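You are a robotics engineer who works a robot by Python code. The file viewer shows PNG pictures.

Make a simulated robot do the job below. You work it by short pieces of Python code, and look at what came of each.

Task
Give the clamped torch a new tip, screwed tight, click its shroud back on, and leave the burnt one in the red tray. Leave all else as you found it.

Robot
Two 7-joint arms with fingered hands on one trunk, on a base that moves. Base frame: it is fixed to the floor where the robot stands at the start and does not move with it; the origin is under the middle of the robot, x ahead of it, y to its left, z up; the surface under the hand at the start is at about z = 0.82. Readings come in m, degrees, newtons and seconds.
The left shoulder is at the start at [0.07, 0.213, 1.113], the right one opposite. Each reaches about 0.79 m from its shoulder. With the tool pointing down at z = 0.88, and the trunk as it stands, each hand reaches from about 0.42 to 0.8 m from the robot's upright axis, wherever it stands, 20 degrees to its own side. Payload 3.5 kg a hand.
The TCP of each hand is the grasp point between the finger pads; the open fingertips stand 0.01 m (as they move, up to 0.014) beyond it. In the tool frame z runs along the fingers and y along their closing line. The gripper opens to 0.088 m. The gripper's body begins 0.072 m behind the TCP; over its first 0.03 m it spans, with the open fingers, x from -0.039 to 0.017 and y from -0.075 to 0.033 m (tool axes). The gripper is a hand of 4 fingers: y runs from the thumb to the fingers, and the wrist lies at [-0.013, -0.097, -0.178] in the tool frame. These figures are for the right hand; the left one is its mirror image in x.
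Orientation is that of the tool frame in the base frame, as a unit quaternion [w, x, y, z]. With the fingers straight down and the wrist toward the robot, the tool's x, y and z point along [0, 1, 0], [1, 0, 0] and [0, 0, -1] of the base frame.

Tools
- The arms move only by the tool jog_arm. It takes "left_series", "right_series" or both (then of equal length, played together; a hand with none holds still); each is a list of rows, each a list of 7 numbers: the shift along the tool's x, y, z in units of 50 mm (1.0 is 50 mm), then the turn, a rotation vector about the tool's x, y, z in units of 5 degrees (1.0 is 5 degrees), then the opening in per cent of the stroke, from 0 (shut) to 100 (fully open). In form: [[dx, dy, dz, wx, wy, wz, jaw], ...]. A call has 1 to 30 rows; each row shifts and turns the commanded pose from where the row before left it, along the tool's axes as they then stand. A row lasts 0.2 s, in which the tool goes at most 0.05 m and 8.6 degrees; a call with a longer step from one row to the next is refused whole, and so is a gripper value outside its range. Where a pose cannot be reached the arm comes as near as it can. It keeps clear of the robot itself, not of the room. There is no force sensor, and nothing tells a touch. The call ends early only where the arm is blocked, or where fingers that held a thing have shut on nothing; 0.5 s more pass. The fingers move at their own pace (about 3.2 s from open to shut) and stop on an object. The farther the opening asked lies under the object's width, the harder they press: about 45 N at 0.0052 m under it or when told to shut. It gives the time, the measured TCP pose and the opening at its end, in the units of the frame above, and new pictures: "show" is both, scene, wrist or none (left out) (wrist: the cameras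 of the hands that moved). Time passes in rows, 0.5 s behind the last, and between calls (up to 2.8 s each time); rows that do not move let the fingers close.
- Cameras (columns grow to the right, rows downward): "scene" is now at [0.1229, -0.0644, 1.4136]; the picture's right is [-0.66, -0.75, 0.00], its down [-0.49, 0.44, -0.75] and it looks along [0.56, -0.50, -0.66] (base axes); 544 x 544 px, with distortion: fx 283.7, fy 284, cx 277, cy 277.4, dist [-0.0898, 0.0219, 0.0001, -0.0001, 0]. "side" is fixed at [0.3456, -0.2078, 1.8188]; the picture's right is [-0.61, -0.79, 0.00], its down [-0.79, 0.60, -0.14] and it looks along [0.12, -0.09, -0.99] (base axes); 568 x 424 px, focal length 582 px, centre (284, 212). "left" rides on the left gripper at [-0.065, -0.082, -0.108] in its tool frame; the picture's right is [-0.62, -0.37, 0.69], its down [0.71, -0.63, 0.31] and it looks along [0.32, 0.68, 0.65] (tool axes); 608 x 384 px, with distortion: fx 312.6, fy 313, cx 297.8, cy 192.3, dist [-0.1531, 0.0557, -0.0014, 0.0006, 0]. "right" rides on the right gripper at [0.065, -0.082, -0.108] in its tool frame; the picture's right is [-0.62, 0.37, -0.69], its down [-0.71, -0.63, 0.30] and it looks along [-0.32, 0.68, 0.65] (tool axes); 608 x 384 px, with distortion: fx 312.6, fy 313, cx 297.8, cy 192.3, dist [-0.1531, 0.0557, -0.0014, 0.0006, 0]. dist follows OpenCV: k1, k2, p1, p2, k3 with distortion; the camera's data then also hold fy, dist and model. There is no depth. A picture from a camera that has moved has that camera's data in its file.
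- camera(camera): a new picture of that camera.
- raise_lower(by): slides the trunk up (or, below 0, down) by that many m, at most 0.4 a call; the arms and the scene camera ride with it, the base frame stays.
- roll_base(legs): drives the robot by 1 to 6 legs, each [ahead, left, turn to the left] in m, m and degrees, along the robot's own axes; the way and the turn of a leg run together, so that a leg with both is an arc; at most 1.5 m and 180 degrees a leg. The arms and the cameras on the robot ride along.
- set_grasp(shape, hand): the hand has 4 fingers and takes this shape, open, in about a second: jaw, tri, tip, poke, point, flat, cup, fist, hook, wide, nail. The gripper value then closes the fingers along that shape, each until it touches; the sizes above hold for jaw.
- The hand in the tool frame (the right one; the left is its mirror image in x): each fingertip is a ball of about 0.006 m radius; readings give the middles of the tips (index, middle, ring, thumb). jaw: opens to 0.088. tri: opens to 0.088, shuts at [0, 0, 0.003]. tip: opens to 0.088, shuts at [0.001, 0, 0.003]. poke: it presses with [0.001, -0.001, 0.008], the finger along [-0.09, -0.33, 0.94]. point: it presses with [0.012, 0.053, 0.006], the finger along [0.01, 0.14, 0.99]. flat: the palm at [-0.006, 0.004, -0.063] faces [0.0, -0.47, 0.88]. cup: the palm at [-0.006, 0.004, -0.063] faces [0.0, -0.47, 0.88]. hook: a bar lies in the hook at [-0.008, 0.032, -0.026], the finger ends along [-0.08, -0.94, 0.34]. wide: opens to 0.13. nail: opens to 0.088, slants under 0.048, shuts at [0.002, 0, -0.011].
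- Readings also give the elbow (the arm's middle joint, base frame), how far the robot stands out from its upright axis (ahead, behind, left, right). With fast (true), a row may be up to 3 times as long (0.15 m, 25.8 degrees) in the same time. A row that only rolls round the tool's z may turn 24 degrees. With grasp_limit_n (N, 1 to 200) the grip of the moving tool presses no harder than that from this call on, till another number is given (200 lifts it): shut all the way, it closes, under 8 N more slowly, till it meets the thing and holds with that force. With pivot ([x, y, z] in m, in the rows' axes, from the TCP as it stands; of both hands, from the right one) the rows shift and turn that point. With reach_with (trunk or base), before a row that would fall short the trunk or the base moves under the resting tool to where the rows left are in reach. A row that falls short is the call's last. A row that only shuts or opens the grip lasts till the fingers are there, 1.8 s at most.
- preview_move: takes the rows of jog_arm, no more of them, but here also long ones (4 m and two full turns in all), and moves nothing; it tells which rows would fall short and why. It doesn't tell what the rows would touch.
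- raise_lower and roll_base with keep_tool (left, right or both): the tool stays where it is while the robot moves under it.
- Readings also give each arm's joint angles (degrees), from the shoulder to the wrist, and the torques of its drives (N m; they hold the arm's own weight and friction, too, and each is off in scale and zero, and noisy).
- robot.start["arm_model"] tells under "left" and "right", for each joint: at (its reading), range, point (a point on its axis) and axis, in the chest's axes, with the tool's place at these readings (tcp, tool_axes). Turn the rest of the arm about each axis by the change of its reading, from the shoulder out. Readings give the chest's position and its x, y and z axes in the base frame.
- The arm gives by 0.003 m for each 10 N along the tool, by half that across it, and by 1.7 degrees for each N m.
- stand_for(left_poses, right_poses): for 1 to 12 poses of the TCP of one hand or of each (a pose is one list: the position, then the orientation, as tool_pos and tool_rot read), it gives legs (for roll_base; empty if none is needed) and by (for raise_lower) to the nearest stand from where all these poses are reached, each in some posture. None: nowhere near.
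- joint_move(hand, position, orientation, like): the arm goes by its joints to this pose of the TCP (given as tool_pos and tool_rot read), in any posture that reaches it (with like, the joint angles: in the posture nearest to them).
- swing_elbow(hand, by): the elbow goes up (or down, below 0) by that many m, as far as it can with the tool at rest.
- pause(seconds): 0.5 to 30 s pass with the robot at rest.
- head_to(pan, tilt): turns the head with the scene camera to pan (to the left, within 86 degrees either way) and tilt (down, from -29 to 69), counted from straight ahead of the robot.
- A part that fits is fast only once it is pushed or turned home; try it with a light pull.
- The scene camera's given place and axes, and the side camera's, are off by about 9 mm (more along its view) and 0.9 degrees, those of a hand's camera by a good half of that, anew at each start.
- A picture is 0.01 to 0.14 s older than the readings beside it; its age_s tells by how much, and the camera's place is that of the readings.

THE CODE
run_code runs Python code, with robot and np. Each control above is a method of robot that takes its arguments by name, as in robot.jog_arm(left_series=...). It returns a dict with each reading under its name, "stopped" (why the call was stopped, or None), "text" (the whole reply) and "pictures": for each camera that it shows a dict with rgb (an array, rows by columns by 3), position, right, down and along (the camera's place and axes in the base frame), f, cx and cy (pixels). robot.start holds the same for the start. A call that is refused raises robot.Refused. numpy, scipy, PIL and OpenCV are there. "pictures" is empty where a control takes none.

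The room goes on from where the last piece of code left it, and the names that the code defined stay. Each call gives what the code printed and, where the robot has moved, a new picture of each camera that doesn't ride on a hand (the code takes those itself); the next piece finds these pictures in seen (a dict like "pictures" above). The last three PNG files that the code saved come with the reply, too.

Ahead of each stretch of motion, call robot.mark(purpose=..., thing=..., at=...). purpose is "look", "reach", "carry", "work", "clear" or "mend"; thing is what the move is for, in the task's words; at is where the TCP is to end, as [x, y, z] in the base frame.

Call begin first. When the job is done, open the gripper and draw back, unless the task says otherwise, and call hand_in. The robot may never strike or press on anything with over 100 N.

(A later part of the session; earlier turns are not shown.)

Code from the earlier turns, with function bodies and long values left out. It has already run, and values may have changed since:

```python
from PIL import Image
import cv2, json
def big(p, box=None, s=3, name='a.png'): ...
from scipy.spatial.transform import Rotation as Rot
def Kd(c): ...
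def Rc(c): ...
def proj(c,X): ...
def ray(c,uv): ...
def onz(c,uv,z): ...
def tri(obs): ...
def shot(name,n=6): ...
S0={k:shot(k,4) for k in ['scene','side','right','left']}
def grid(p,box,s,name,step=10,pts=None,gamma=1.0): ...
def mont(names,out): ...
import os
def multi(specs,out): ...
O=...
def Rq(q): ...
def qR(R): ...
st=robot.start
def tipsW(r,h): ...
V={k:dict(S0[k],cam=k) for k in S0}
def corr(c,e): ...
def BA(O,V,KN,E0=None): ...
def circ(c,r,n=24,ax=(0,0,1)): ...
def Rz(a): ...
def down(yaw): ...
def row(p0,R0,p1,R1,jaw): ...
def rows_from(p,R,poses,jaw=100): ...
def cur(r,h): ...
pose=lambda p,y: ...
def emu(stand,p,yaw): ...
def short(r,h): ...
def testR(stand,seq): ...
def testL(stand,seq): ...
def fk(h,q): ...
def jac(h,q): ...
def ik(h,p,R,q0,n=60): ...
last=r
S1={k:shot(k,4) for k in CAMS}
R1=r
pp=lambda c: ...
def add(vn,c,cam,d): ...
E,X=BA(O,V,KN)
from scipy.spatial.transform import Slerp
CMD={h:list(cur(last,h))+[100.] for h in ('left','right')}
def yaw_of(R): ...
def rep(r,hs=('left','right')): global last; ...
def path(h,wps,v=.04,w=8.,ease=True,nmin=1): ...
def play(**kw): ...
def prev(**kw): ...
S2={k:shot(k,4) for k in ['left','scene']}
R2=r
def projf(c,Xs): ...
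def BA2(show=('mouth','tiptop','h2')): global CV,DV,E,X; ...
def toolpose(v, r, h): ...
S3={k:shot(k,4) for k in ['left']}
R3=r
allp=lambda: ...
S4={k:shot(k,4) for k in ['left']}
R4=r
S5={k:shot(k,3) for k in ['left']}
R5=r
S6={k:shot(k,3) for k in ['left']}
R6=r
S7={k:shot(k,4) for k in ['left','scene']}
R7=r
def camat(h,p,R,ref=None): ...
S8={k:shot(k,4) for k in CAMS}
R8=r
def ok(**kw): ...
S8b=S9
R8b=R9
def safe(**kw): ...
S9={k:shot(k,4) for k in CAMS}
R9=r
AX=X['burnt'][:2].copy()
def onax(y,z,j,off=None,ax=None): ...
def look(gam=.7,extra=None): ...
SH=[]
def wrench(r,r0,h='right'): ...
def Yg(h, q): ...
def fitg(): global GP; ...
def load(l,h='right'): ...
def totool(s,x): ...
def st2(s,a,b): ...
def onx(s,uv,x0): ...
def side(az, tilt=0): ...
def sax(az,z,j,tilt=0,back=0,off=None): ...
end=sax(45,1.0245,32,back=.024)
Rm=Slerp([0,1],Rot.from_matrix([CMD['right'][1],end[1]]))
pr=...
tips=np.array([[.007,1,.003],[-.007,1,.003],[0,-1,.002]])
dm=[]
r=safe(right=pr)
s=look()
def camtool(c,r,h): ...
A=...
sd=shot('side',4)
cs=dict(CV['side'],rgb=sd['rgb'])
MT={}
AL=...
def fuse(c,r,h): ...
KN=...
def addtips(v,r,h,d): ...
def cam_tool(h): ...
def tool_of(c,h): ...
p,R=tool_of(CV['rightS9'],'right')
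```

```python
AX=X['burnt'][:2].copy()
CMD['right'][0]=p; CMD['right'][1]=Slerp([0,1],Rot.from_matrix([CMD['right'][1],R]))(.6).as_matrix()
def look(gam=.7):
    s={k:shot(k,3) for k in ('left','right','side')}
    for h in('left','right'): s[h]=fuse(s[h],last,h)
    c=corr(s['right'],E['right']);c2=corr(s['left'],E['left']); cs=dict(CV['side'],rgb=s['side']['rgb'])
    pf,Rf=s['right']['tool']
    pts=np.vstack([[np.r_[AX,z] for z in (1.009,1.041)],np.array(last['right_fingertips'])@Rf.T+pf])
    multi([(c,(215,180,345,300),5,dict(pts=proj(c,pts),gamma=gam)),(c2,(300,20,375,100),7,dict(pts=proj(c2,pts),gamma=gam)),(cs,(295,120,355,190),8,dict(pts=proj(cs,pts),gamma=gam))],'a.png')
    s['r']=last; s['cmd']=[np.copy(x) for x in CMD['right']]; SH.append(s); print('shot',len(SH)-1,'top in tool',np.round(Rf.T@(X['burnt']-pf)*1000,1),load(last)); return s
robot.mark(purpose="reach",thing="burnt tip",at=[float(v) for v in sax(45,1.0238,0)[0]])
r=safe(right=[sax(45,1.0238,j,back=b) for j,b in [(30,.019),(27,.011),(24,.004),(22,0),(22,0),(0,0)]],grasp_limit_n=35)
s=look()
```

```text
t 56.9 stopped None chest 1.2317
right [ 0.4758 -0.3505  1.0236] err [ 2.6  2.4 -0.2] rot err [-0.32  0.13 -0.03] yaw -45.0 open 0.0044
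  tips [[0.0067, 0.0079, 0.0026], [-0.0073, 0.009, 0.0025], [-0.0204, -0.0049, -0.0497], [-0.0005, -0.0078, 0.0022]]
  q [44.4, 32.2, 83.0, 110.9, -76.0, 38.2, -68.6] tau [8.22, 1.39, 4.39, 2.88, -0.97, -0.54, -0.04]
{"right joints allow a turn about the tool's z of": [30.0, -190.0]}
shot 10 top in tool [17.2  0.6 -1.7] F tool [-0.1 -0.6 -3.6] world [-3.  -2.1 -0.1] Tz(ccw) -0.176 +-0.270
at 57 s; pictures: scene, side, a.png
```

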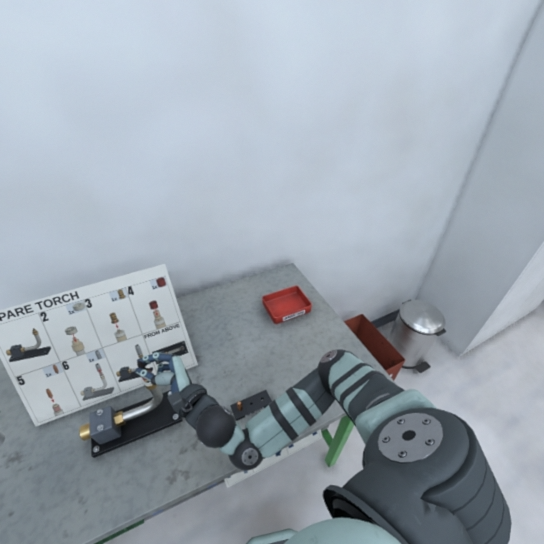

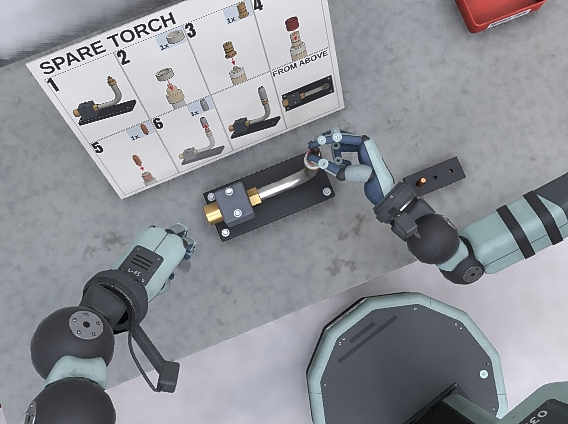

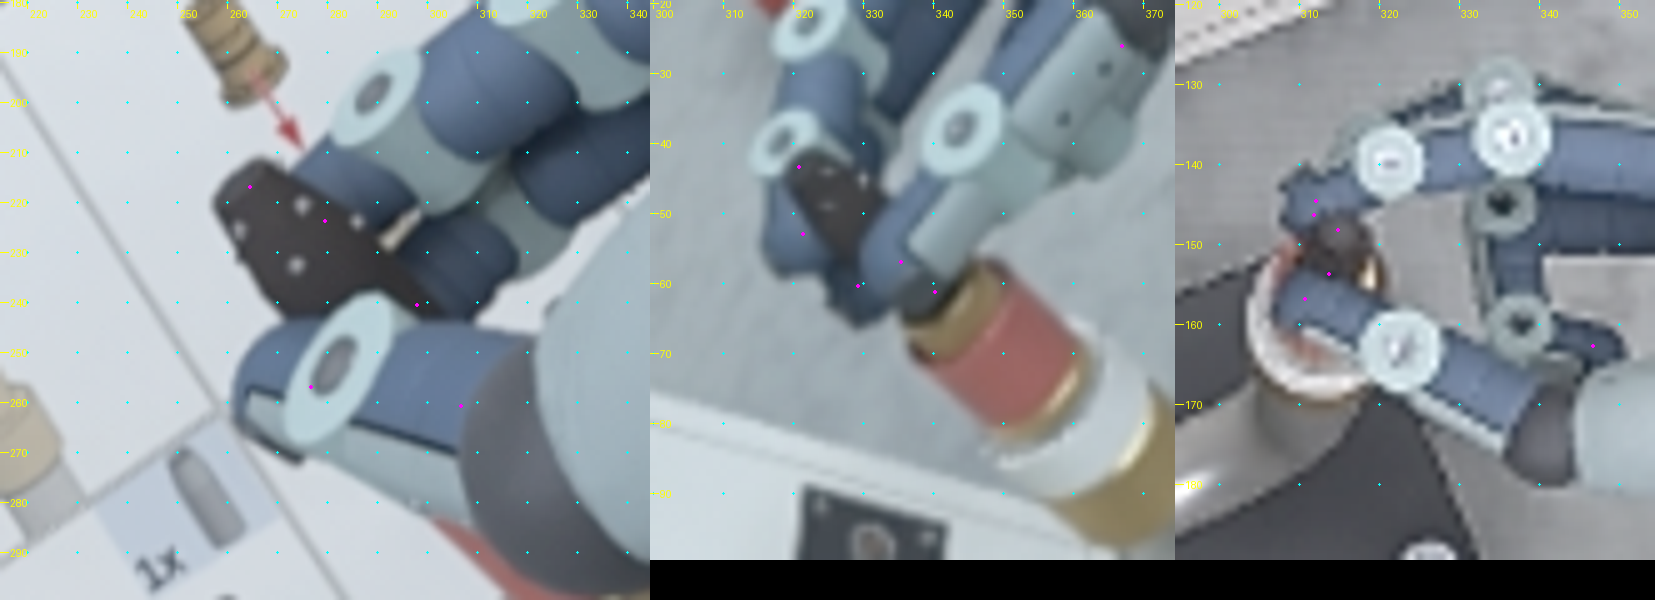

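```python
robot.mark(purpose="work",thing="burnt tip (unscrew it)",at=[float(v) for v in sax(75,1.0238,0)[0]])
r=safe(right=[sax(a,1.0238,0) for a in (48,53,59,65,71,75)])
s=look()
```

```text
t 58.6 stopped None chest 1.2338
right [ 0.4737 -0.3409  1.0244] err [-0.4 12.5  0.6] rot err [0.01 0.11 0.41] yaw -14.6 open 0.002
  tips [[0.007, 0.006, 0.0031], [-0.0068, 0.0034, 0.0011], [-0.021, -0.0049, -0.0548], [0.0004, -0.0007, -0.0001]]
  q [60.3, 49.2, 75.8, 107.1, -38.2, 11.7, -29.2] tau [9.98, 10.61, 5.56, -1.16, -2.77, 0.98, 0.1]
{"right joints allow a turn about the tool's z of": [260.0, -90.0]}
shot 11 top in tool [16.9  3.4 -8.7] F tool [  0.5   1.1 -17.8] world [ -3.3 -17.6   0.4] Tz(ccw) 0.293 +-0.185
at 59 s; pictures: scene, side, a.png
```

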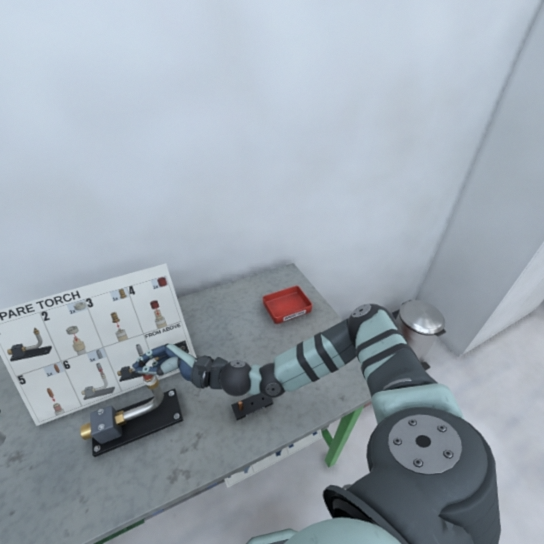

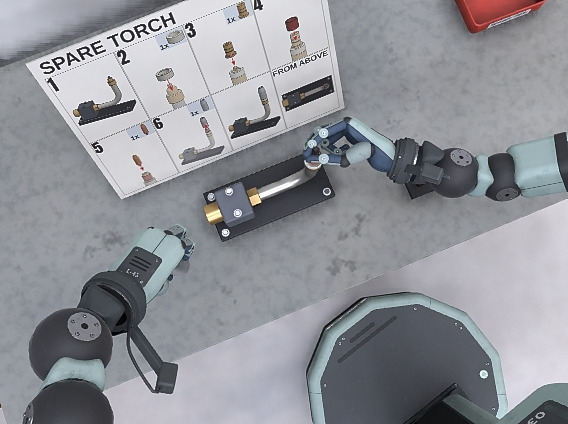

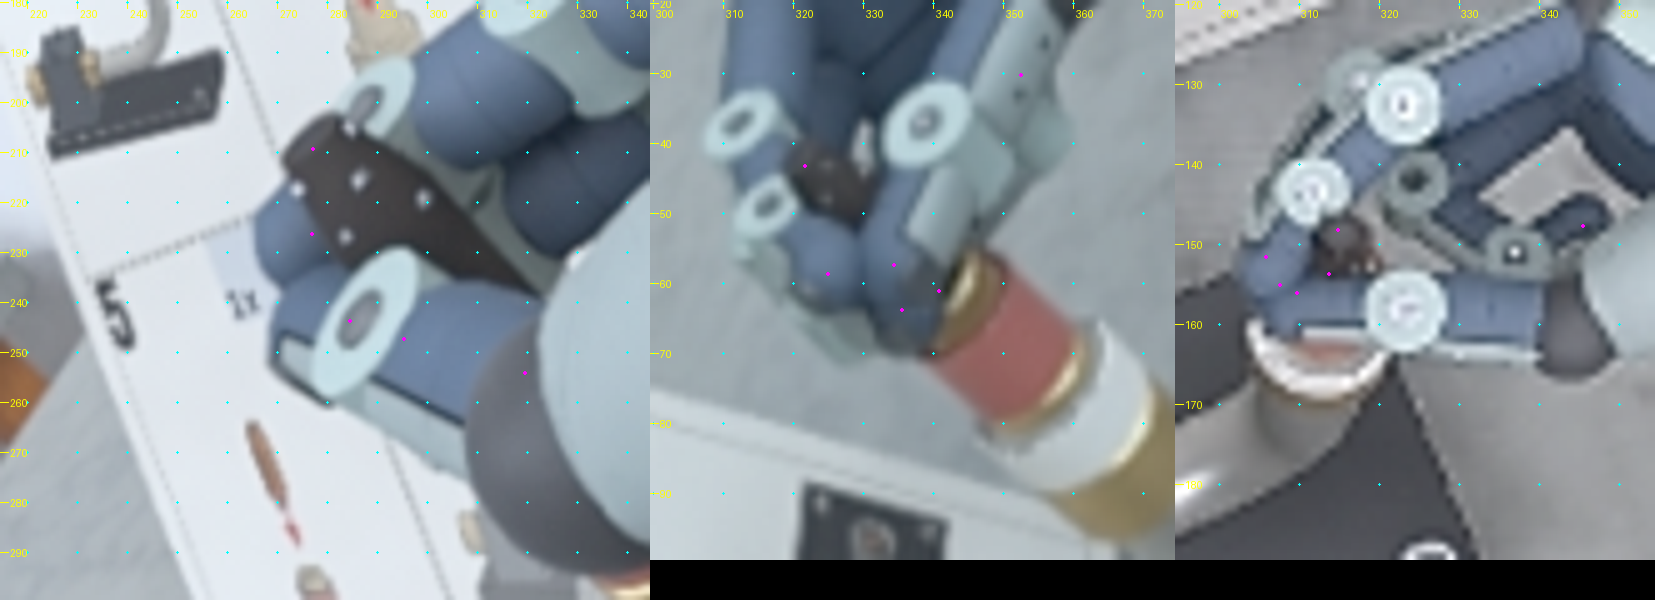

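```python
def gray(c): return (c['rgbf'] if 'rgbf' in c else c['rgb'].astype(float)).mean(2).astype(np.float32)
LREF=S8['left']
def lshift(c,box=(338,66,385,105)):
    a=gray(LREF)[box[1]:box[3],box[0]:box[2]]; b=gray(c)
    res=cv2.matchTemplate(b[box[1]-12:box[3]+12,box[0]-12:box[2]+12],a,cv2.TM_CCOEFF_NORMED); _,_,_,l=cv2.minMaxLoc(res)
    W=np.array([[1,0,box[0]+l[0]-12],[0,1,box[1]+l[1]-12]],np.float32)
    try: _,W=cv2.findTransformECC(a,b,W,cv2.MOTION_TRANSLATION,(3,50,1e-5),None,1)
    except Exception as e: pass
    return W[:,2]-box[:2]
def lcrop(c,s=10,box=(308,32,352,76),gam=.55):
    d=lshift(c); M=np.array([[1/s,0,box[0]+d[0]-.5+.5/s],[0,1/s,box[1]+d[1]-.5+.5/s]])
    im=cv2.warpAffine(c['rgbf'].astype(np.float32),M,((box[2]-box[0])*s,(box[3]-box[1])*s),flags=cv2.INTER_CUBIC|cv2.WARP_INVERSE_MAP)
    im=(255*np.clip(im/255,0,1)**gam).astype(np.uint8); im[::5*s,::2]=(0,255,255); im[::2,::5*s]=(0,255,255); return im
Image.fromarray(np.vstack([np.hstack([lcrop(c) for c in (S8['left'],SH[6]['left'],SH[8]['left'])]),np.hstack([lcrop(SH[i]['left']) for i in (9,10,11)])])).save('a.png')
big(SH[11]['left'],None,2,'b.png')
```

```text
at 59 s; pictures: a.png, b.png
```

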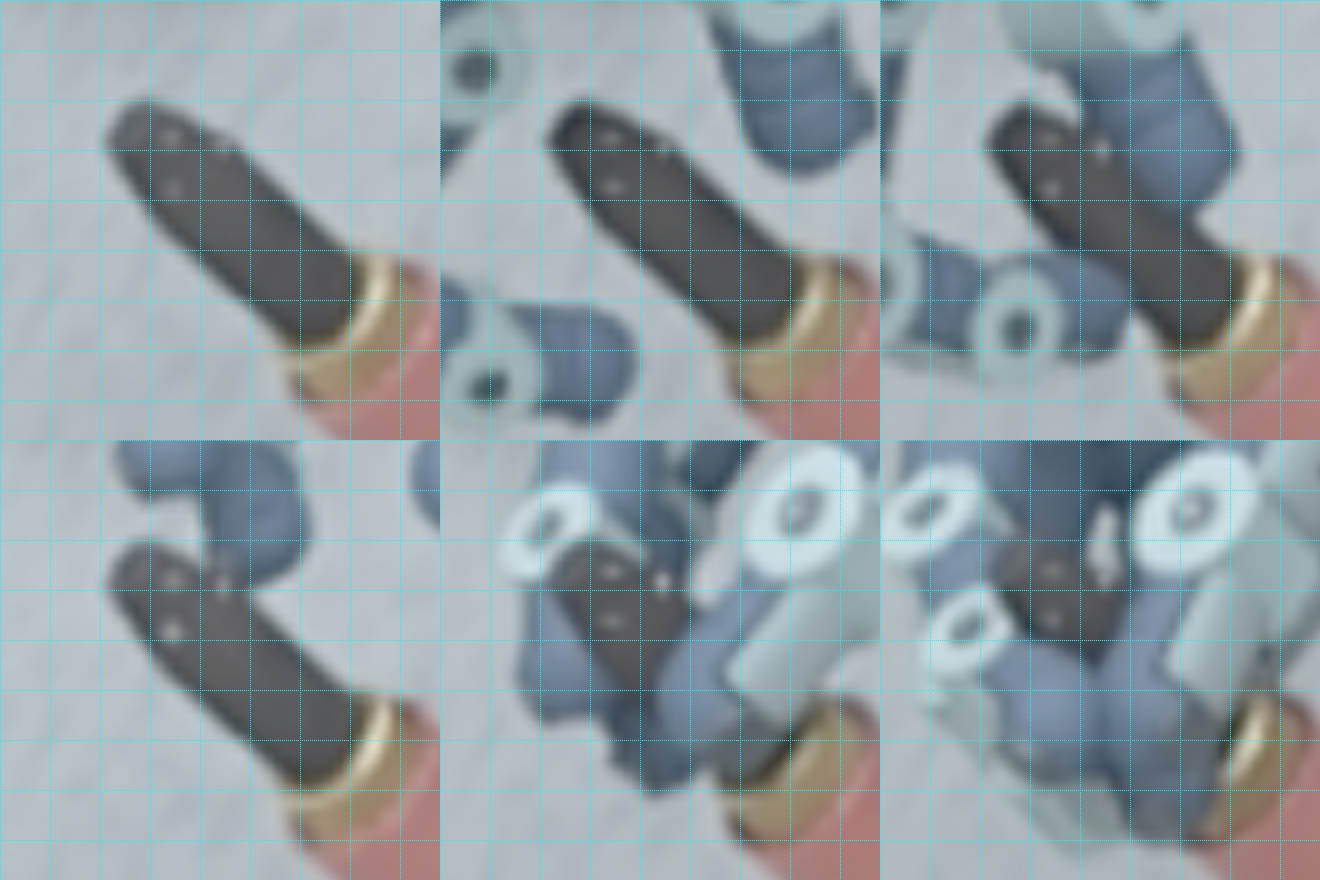

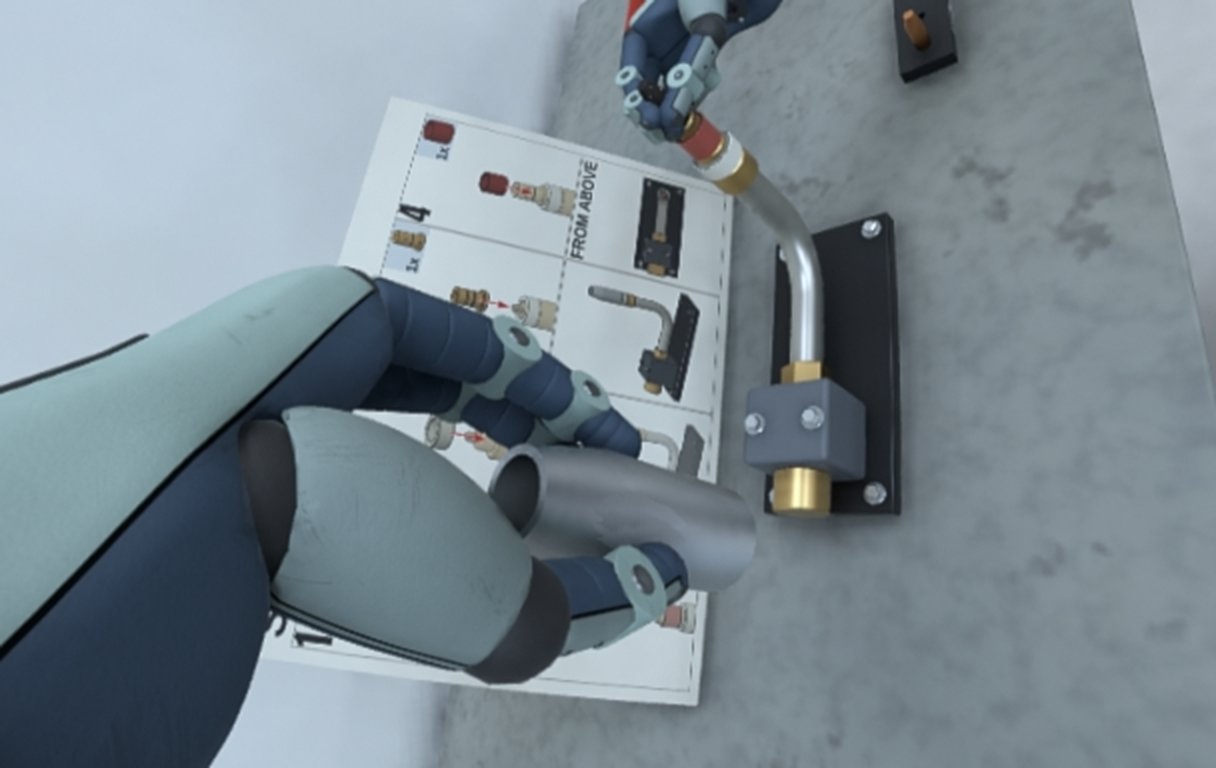

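```python
multi([(SH[9]['right'],(218,220,278,280),9,dict(gamma=.6,step=5)),(SH[10]['right'],(250,200,310,260),9,dict(gamma=.6,step=5)),(SH[11]['right'],(262,195,322,255),9,dict(gamma=.6,step=5))],'a.png')
multi([(SH[3]['right'],(255,215,320,265),10,dict(gamma=.6,step=5)),(SH[6]['right'],(255,215,320,265),10,dict(gamma=.6,step=5))],'b.png')
```

```text
at 59 s; pictures: a.png, b.png
```

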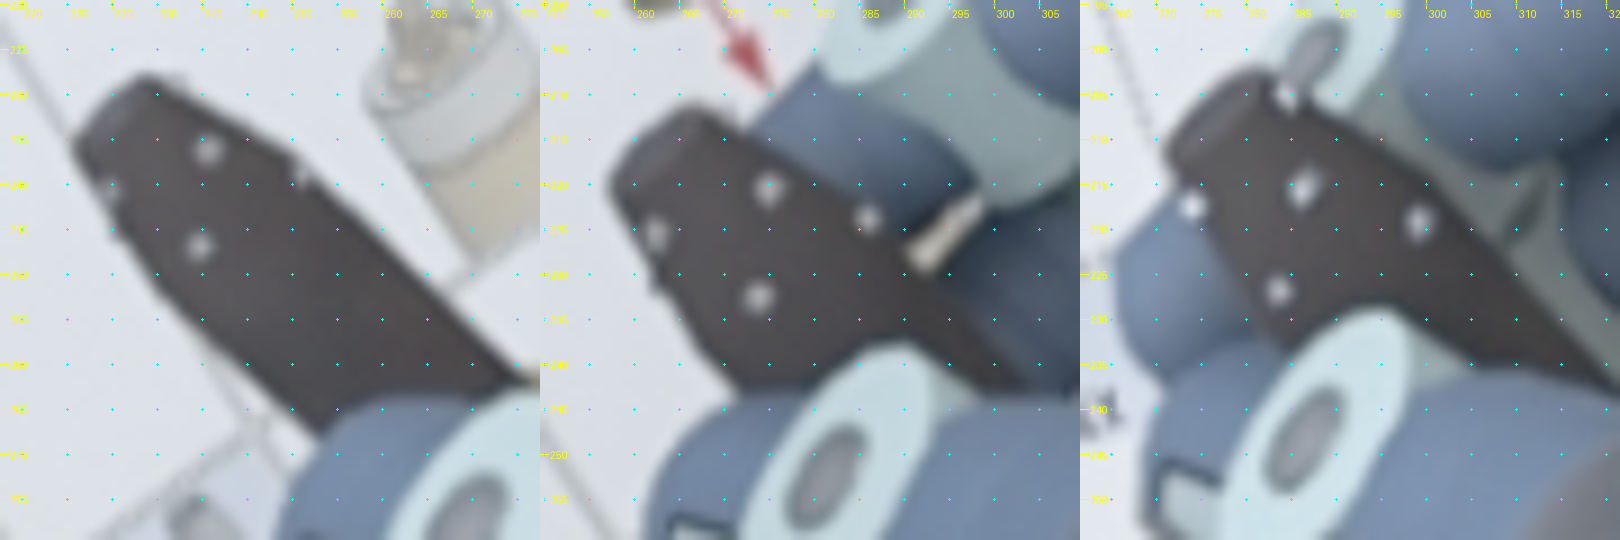

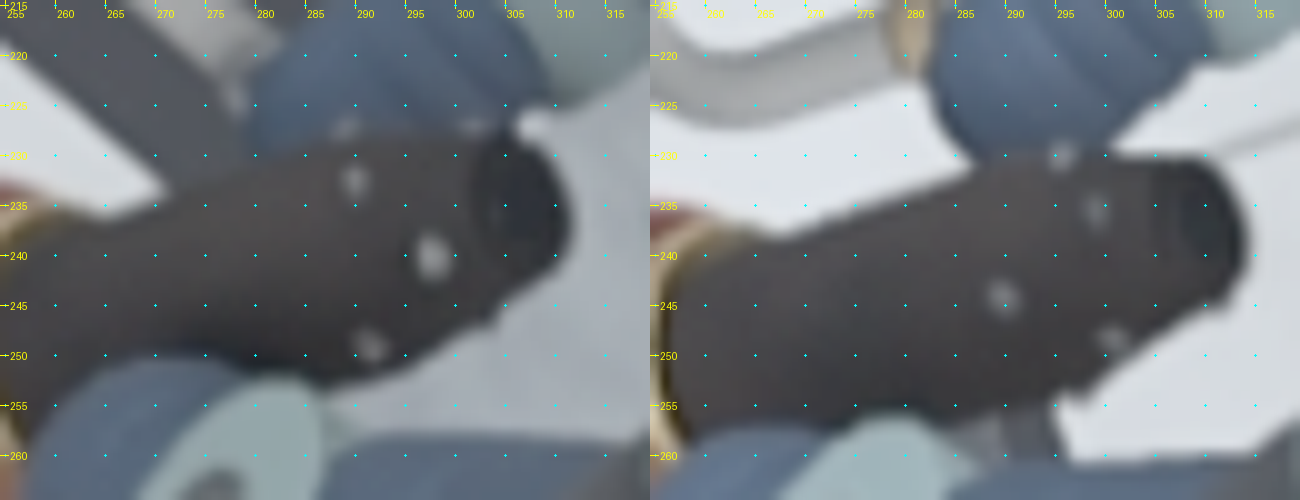

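```python
def markaz(s,top,marks):
    c=corr(s['right'] if 'tool' in s['right'] else fuse(s['right'],s['r'],'right'),E['right'])
    o=c['position']; v=ray(c,top); T0=o+v*np.dot(X['burnt']-o,v); out=[]
    for uv,rad in marks:
        v=ray(c,uv); d=o[:2]-T0[:2]; a=v[:2]@v[:2]; b=d@v[:2]; disc=max(b*b-a*(d@d-rad**2),0); x=o+v*(-b-np.sqrt(disc))/a-T0
        out.append((round(float(np.degrees(np.arctan2(x[1],x[0]))%360),1),round(float(x[2]*1000),1)))
    return out
print(markaz(SH[9],(230.4,233.2),[((240.6,236.2),.0053),((239.7,246.8),.006),((251,239),.0062)]))
print(markaz(SH[10],(262.8,216.2),[((275,220.5),.0053),((273.8,232.4),.006),((285.9,223.7),.0062)]))
print(markaz(SH[11],(276.7,207.3),[((286.4,215.4),.0053),((283.6,226.8),.006),((299.1,219.2),.0062)]))
print(markaz(SH[6],(309.3,238),[((300.7,248.3),.0053),((289.8,244.5),.006)]))
print(markaz(SH[3],(306.5,235.5),[((291.6,249.2),.006)]))
```

```text
[(220.7, -3.7), (176.1, -6.9), (249.8, -9.3)]
[(216.2, -4.0), (172.0, -7.3), (245.4, -9.4)]
[(221.2, -4.1), (175.5, -7.4), (250.3, -9.7)]
[(201.5, -3.1), (165.6, -7.2)]
[(164.8, -7.1)]
at 59 s; pictures: none, as the robot has not moved
```

```python
robot.mark(purpose="mend",thing="burnt tip (centre it between the fingertips)",at=[float(v) for v in sax(75,1.0238,0,back=.003)[0]])
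SOFF=np.array([0,0,.0045])
r=safe(right=[sax(75,1.0238,22,off=[0,0,.002]),sax(75,1.0238,22)])
s=look(); print(wrench(SH[11]['r'],r))
```

```text
t 60.5 stopped None chest 1.2312
right [ 0.474  -0.3549  1.0236] err [ 0.6  0.9 -0.2] rot err [-0.06 -0.05  0.  ] yaw -15.0 open 0.0197
  tips [[0.0067, 0.0152, 0.0028], [-0.0071, 0.0161, 0.0037], [-0.021, -0.0057, -0.0474], [-0.0002, -0.0159, 0.003]]
  q [60.4, 50.5, 75.6, 107.1, -38.2, 11.1, -28.9] tau [9.82, 2.13, 5.63, 1.99, -1.27, -0.37, -0.03]
{"right joints allow a turn about the tool's z of": [260.0, -90.0]}
shot 12 top in tool [17.1 -1.1  3.8] F tool [-0.3  0.5  0.1] world [ 0.5 -0.  -0.3] Tz(ccw) 0.169 +-0.186
(array([  0.7,   0.8, -18. ]), array([ 0.19, -0.04, -0.01]))
at 61 s; pictures: scene, side, a.png
```

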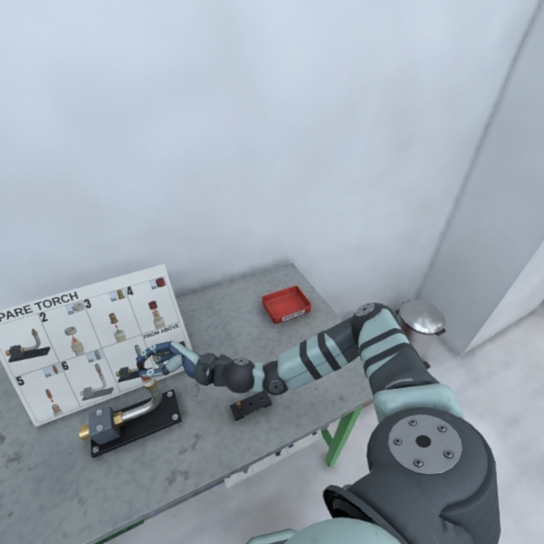

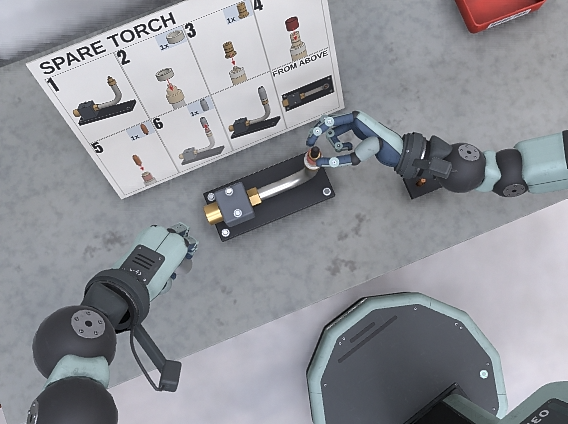

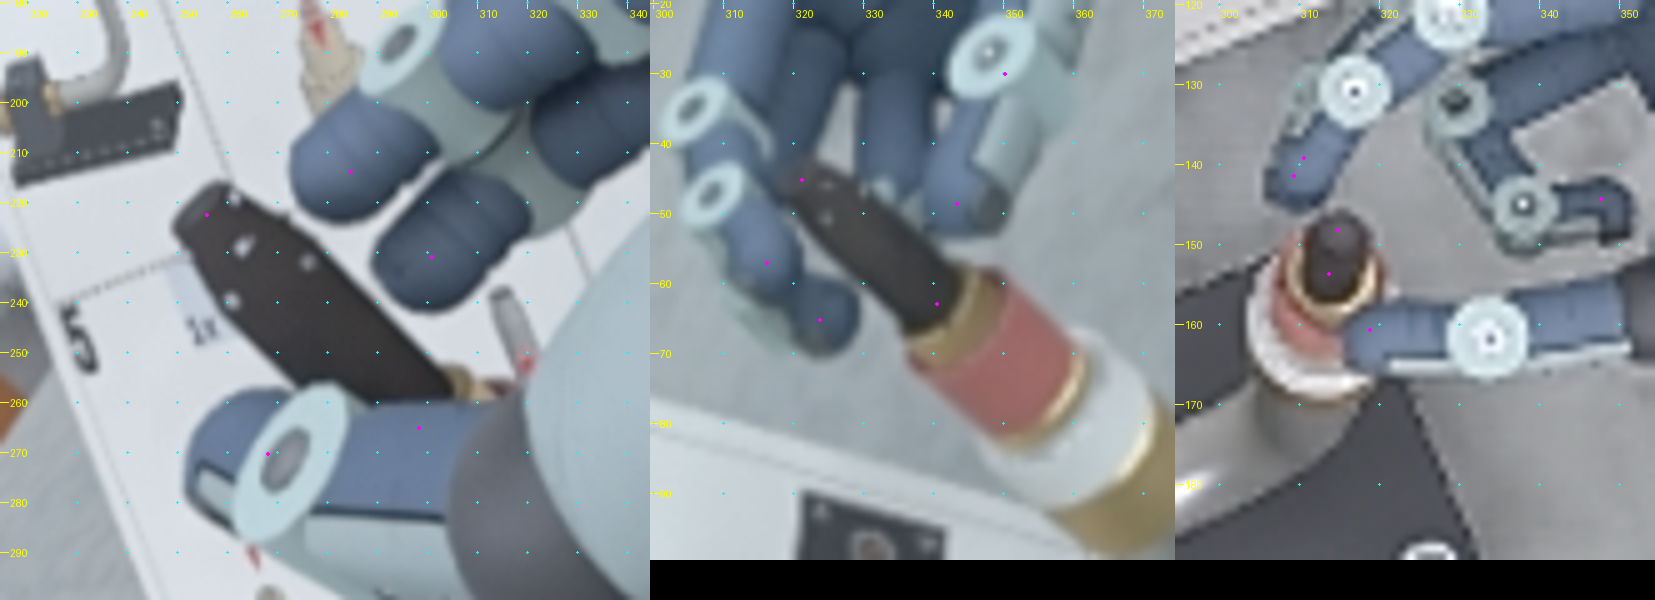

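```python
r=safe(right=[sax(75,1.0238,0)],grasp_limit_n=45)
s=look(); print(wrench(r,SH[12]['r']))
```

```text
t 62.0 stopped None chest 1.2312
right [ 0.4725 -0.3569  1.0233] err [-0.9 -1.1 -0.5] rot err [-0.06 -0.05  0.  ] yaw -15.0 open 0.0044
  tips [[0.0067, 0.0084, 0.0031], [-0.0067, 0.0091, 0.0028], [-0.021, -0.0066, -0.0508], [0.0001, -0.0076, 0.0007]]
  q [60.4, 50.6, 75.5, 107.2, -38.3, 11.0, -29.0] tau [9.71, 1.92, 5.79, 2.04, -1.19, -0.5, 0.01]
{"right joints allow a turn about the tool's z of": [260.0, -90.0]}
shot 13 top in tool [16.9  0.4  5.9] F tool [-0.3  1.1  0.6] world [ 1.3  0.3 -0.3] Tz(ccw) 0.388 +-0.186
(array([-0. ,  0.4,  0.5]), array([0.18, 0.02, 0.03]))
at 62 s; pictures: scene, side, a.png
```

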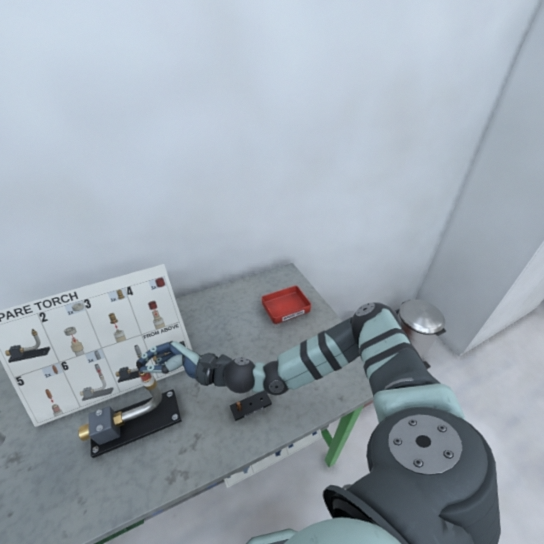

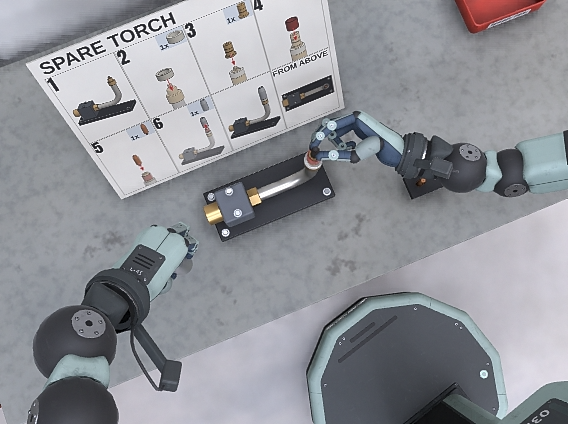

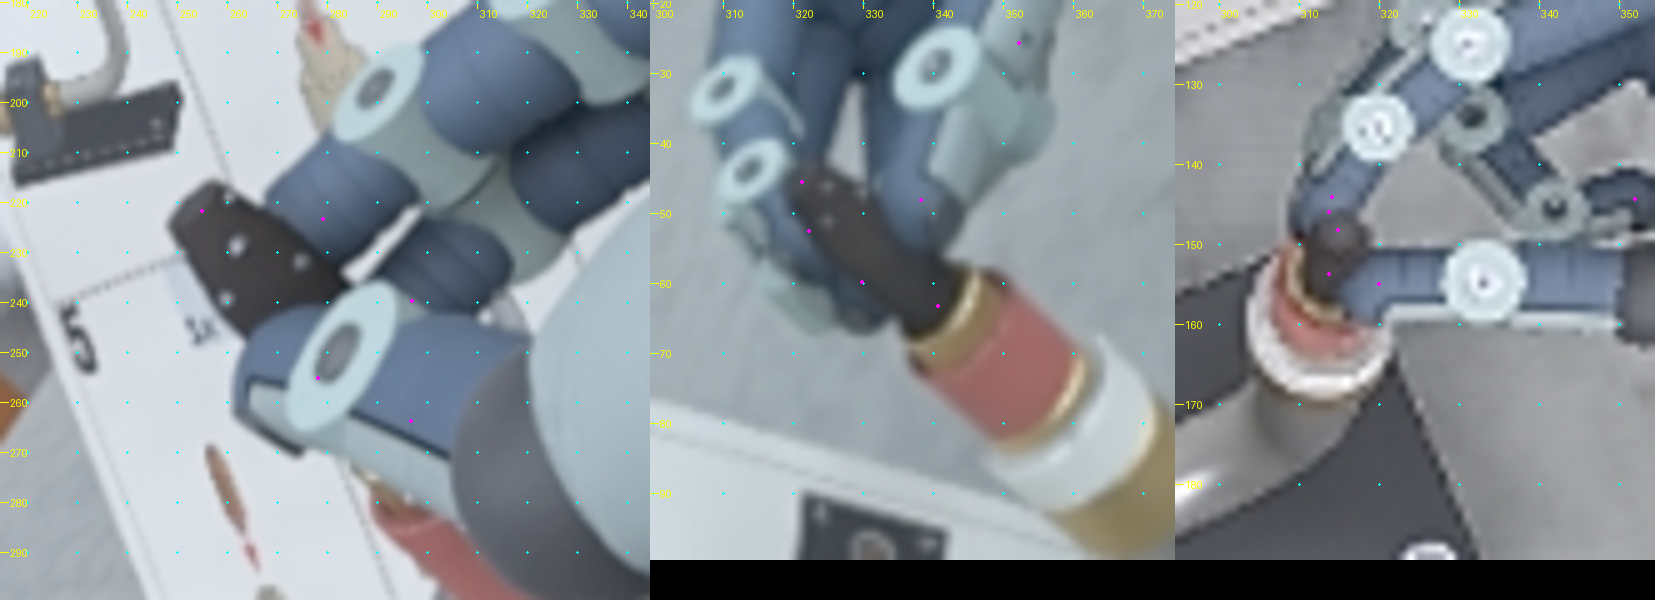

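```python
robot.mark(purpose="work",thing="burnt tip (unscrew it)",at=[float(v) for v in sax(95,1.0238,0)[0]])
r=safe(right=[sax(a,1.0238,0,off=[0,0,z]) for a,z in [(76,.001),(81,-.001),(88,-.002),(95,-.002)]])
s=look()
```

```text
t 63.4 stopped None chest 1.2322
right [ 0.4756 -0.3564  1.0237] err [ 1.2 -6.9 -0.1] rot err [ 0.06 -0.05 -0.59] yaw 4.4 open 0.004
  tips [[0.007, 0.008, 0.0022], [-0.008, 0.0077, 0.0017], [-0.0219, -0.0037, -0.055], [0.0007, -0.0087, 0.002]]
  q [67.4, 49.3, 73.6, 93.6, -28.4, -15.4, -17.3] tau [10.49, -3.87, 6.27, 3.48, -0.89, -0.76, -0.05]
{"right joints allow a turn about the tool's z of": [150.0, -60.0]}
shot 14 top in tool [17.1 -0.9  5.6] F tool [-0.9  2.9 10.7] world [ 2.  10.9 -0.9] Tz(ccw) 0.157 +-0.196
at 63 s; pictures: scene, side, a.png
```

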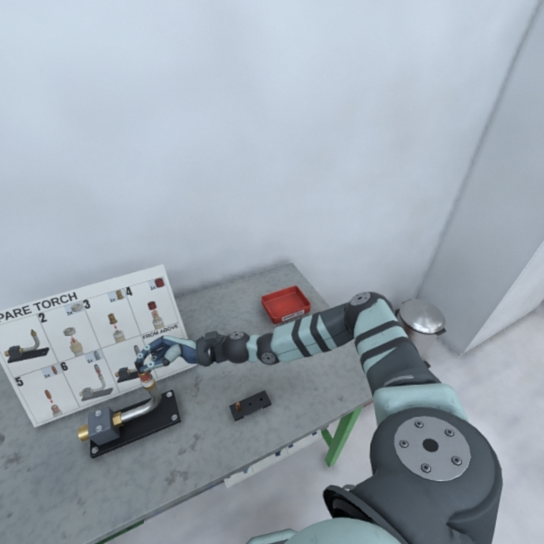

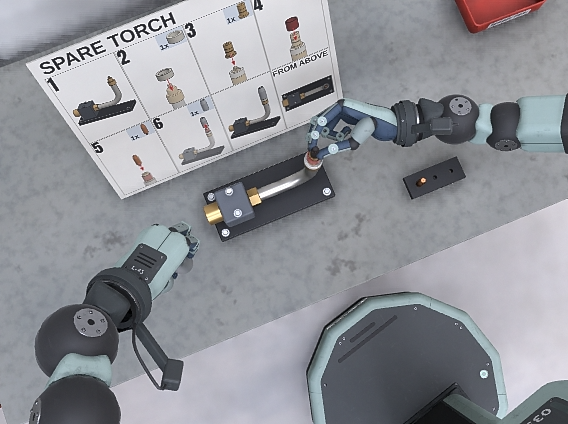

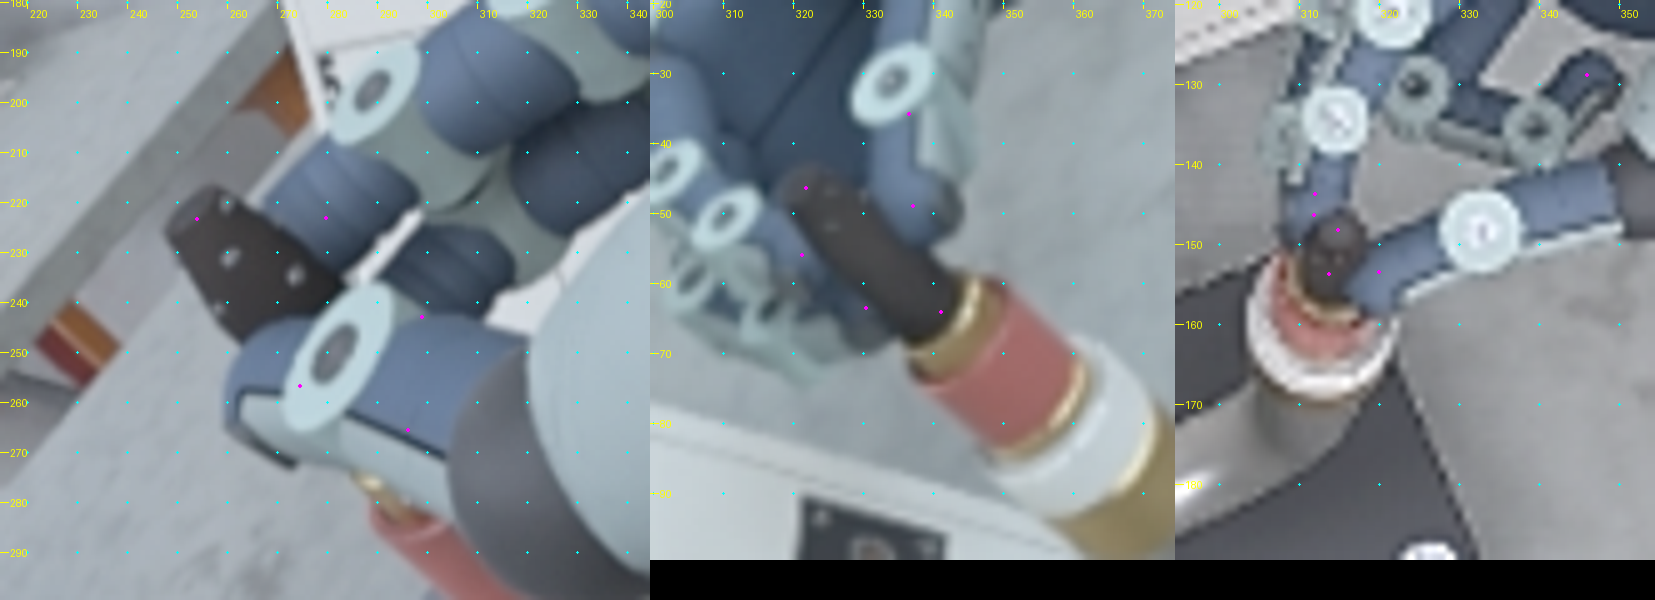

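```python
print(markaz(SH[12],(255,221.3),[((263,228.7),.0053),((276.2,231.8),.0062)]))
print(markaz(SH[13],(253.7,221),[((262,228.5),.0053),((274.7,231.8),.0062)]))
print(markaz(SH[14],(253,222),[((260.6,231),.0053),((273.7,234.4),.0062)]))
print(ok(right=[sax(a,1.0238,0,off=[0,0,-.002]) for a in range(100,160,5)]))
r=safe(right=[sax(a,1.0238,0,off=[0,0,-.002]) for a in (101,108,115,121,125)])
s=look()
```

```text
[(220.7, -3.6), (253.5, -9.4)]
[(221.5, -3.8), (252.4, -9.6)]
[(233.2, -4.1), (264.6, -9.8)]
(False, 'right hand would fall short: row 11, 12 (row 11: the arm is stretched; short by 0.001 m and 5.0 degrees; the last pose is in reach with the trunk moved by -0.15 m; with reach_with the robot looks for a place from which the rows are in reach)')
t 64.9 stopped None chest 1.2322
right [ 0.4771 -0.3556  1.0233] err [ 3.6 -5.8 -0.5] rot err [-0.07  0.04 -0.38] yaw 34.6 open 0.0039
  tips [[0.007, 0.008, 0.0022], [-0.0075, 0.0076, 0.0019], [-0.0219, -0.0037, -0.055], [0.0007, -0.0087, 0.002]]
  q [68.7, 34.6, 78.0, 60.4, -23.0, -60.8, -7.8] tau [12.31, -4.11, 4.2, 3.47, -0.83, -1.01, -0.14]
{"right joints allow a turn about the tool's z of": [100.0, -40.0]}
shot 15 top in tool [17.5 -0.1  5.2] F tool [-1.9  1.5  9.3] world [-4.1  8.5 -2. ] Tz(ccw) 0.370 +-0.256
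at 65 s; pictures: scene, side, a.png
```

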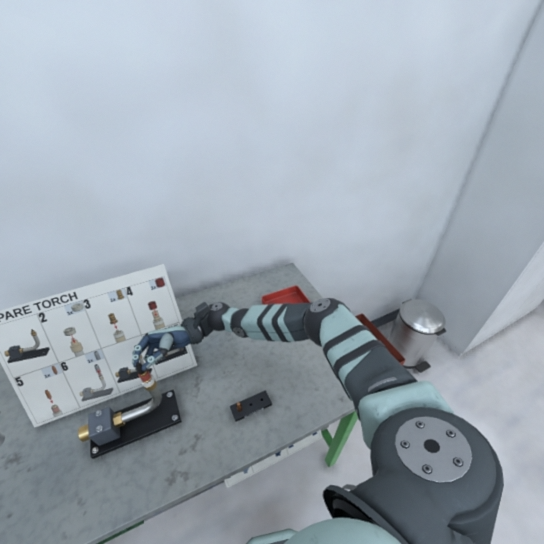

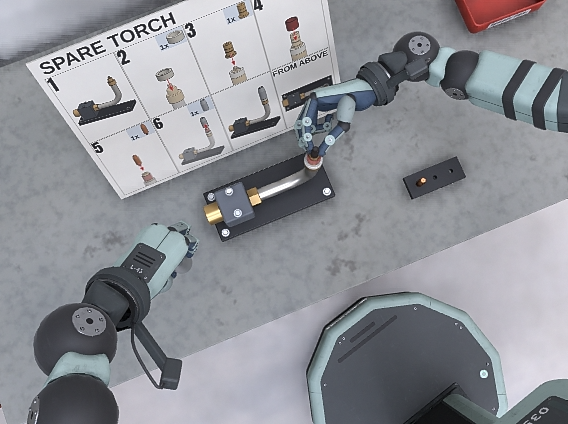

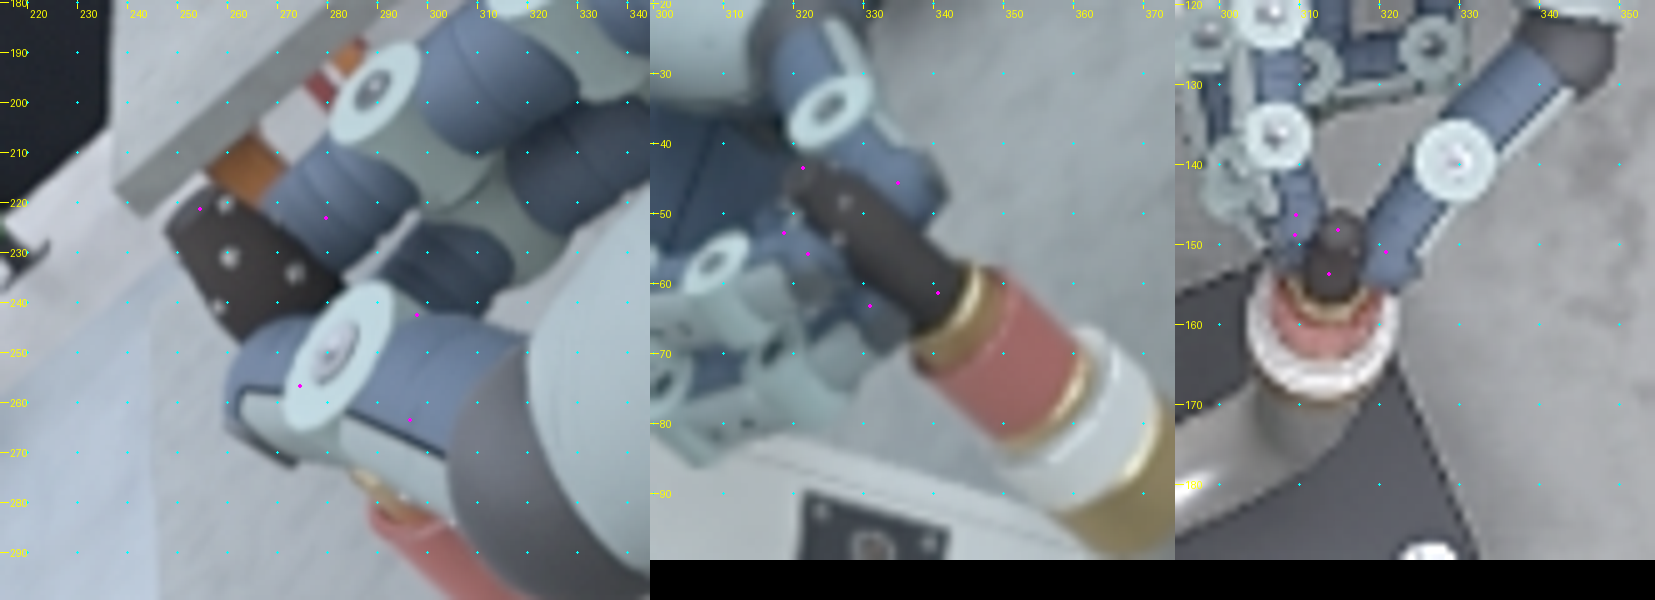

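```python
r=safe(right=[sax(a,1.0238,0,off=[0,0,z]) for a,z in [(129,.003),(134,.0045),(138,.0045)]],grasp_limit_n=20)
s=look(); os.replace('a.png','b.png')
SOFF=np.array([0,0,.003])
back=[sax(138,1.0238,22)]+[sax(a,1.0241,22) for a in np.linspace(138,30,14)[1:]]
print(ok(right=back+[sax(a,1.0238,22) for a in (25,20,15,10,5)]))
robot.mark(purpose="work",thing="burnt tip (unscrew it, next stroke)",at=[float(v) for v in back[-1][0]])
r=safe(right=back)
s=look(); print(r['right_elbow'])
```

```text
t 66.0 stopped None chest 1.2321
right [ 0.4801 -0.3557  1.0226] err [ 2.1 -1.2 -1.2] rot err [-0.23  0.09 -0.02] yaw 48.0 open 0.0047
  tips [[0.0064, 0.0066, 0.0026], [-0.0059, 0.0084, 0.0032], [-0.0222, -0.0031, -0.0555], [0.0001, -0.0096, 0.0024]]
  q [67.4, 20.3, 83.8, 33.5, -17.3, -86.8, -8.0] tau [14.26, -1.09, 3.59, 0.74, -0.87, -0.58, -0.12]
{"right joints allow a turn about the tool's z of": [80.0, -10.0]}
shot 16 top in tool [17.6 -0.5  6.8] F tool [-0.8 -0.3  3.1] world [-2.5  1.9 -0.8] Tz(ccw) 0.168 +-0.351
(False, "right hand would fall short: row 18, 19 (row 18: the arm would meet the robot's body; short by 0.0 m and 3.0 degrees; the last pose is in reach with the trunk moved by -0.45 m; with reach_with the robot looks for a place from which the rows are in reach)")
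t 69.4 stopped None chest 1.2329
right [ 0.4737 -0.3521  1.0232] err [ 1.7  0.9 -0.9] rot err [-0.26  0.35 -0.34] yaw -60.3 open 0.0203
  tips [[0.0068, 0.0159, 0.0041], [-0.0072, 0.0163, 0.0033], [-0.0206, -0.0058, -0.0466], [-0.0001, -0.016, 0.0022]]
  q [25.9, 15.4, 105.1, 106.3, -83.9, 30.0, -94.6] tau [7.8, -2.34, 3.11, 4.23, 0.1, -0.82, -0.09]
{"right joints allow a turn about the tool's z of": [60.0, -160.0]}
shot 17 top in tool [17.5 -0.4  1.6] F tool [ 0.5 -1.3  0.8] world [0.  1.5 0.5] Tz(ccw) -0.428 +-0.300
[0.144, -0.5612, 0.9751]
at 69 s; pictures: scene, side, b.png, a.png
```

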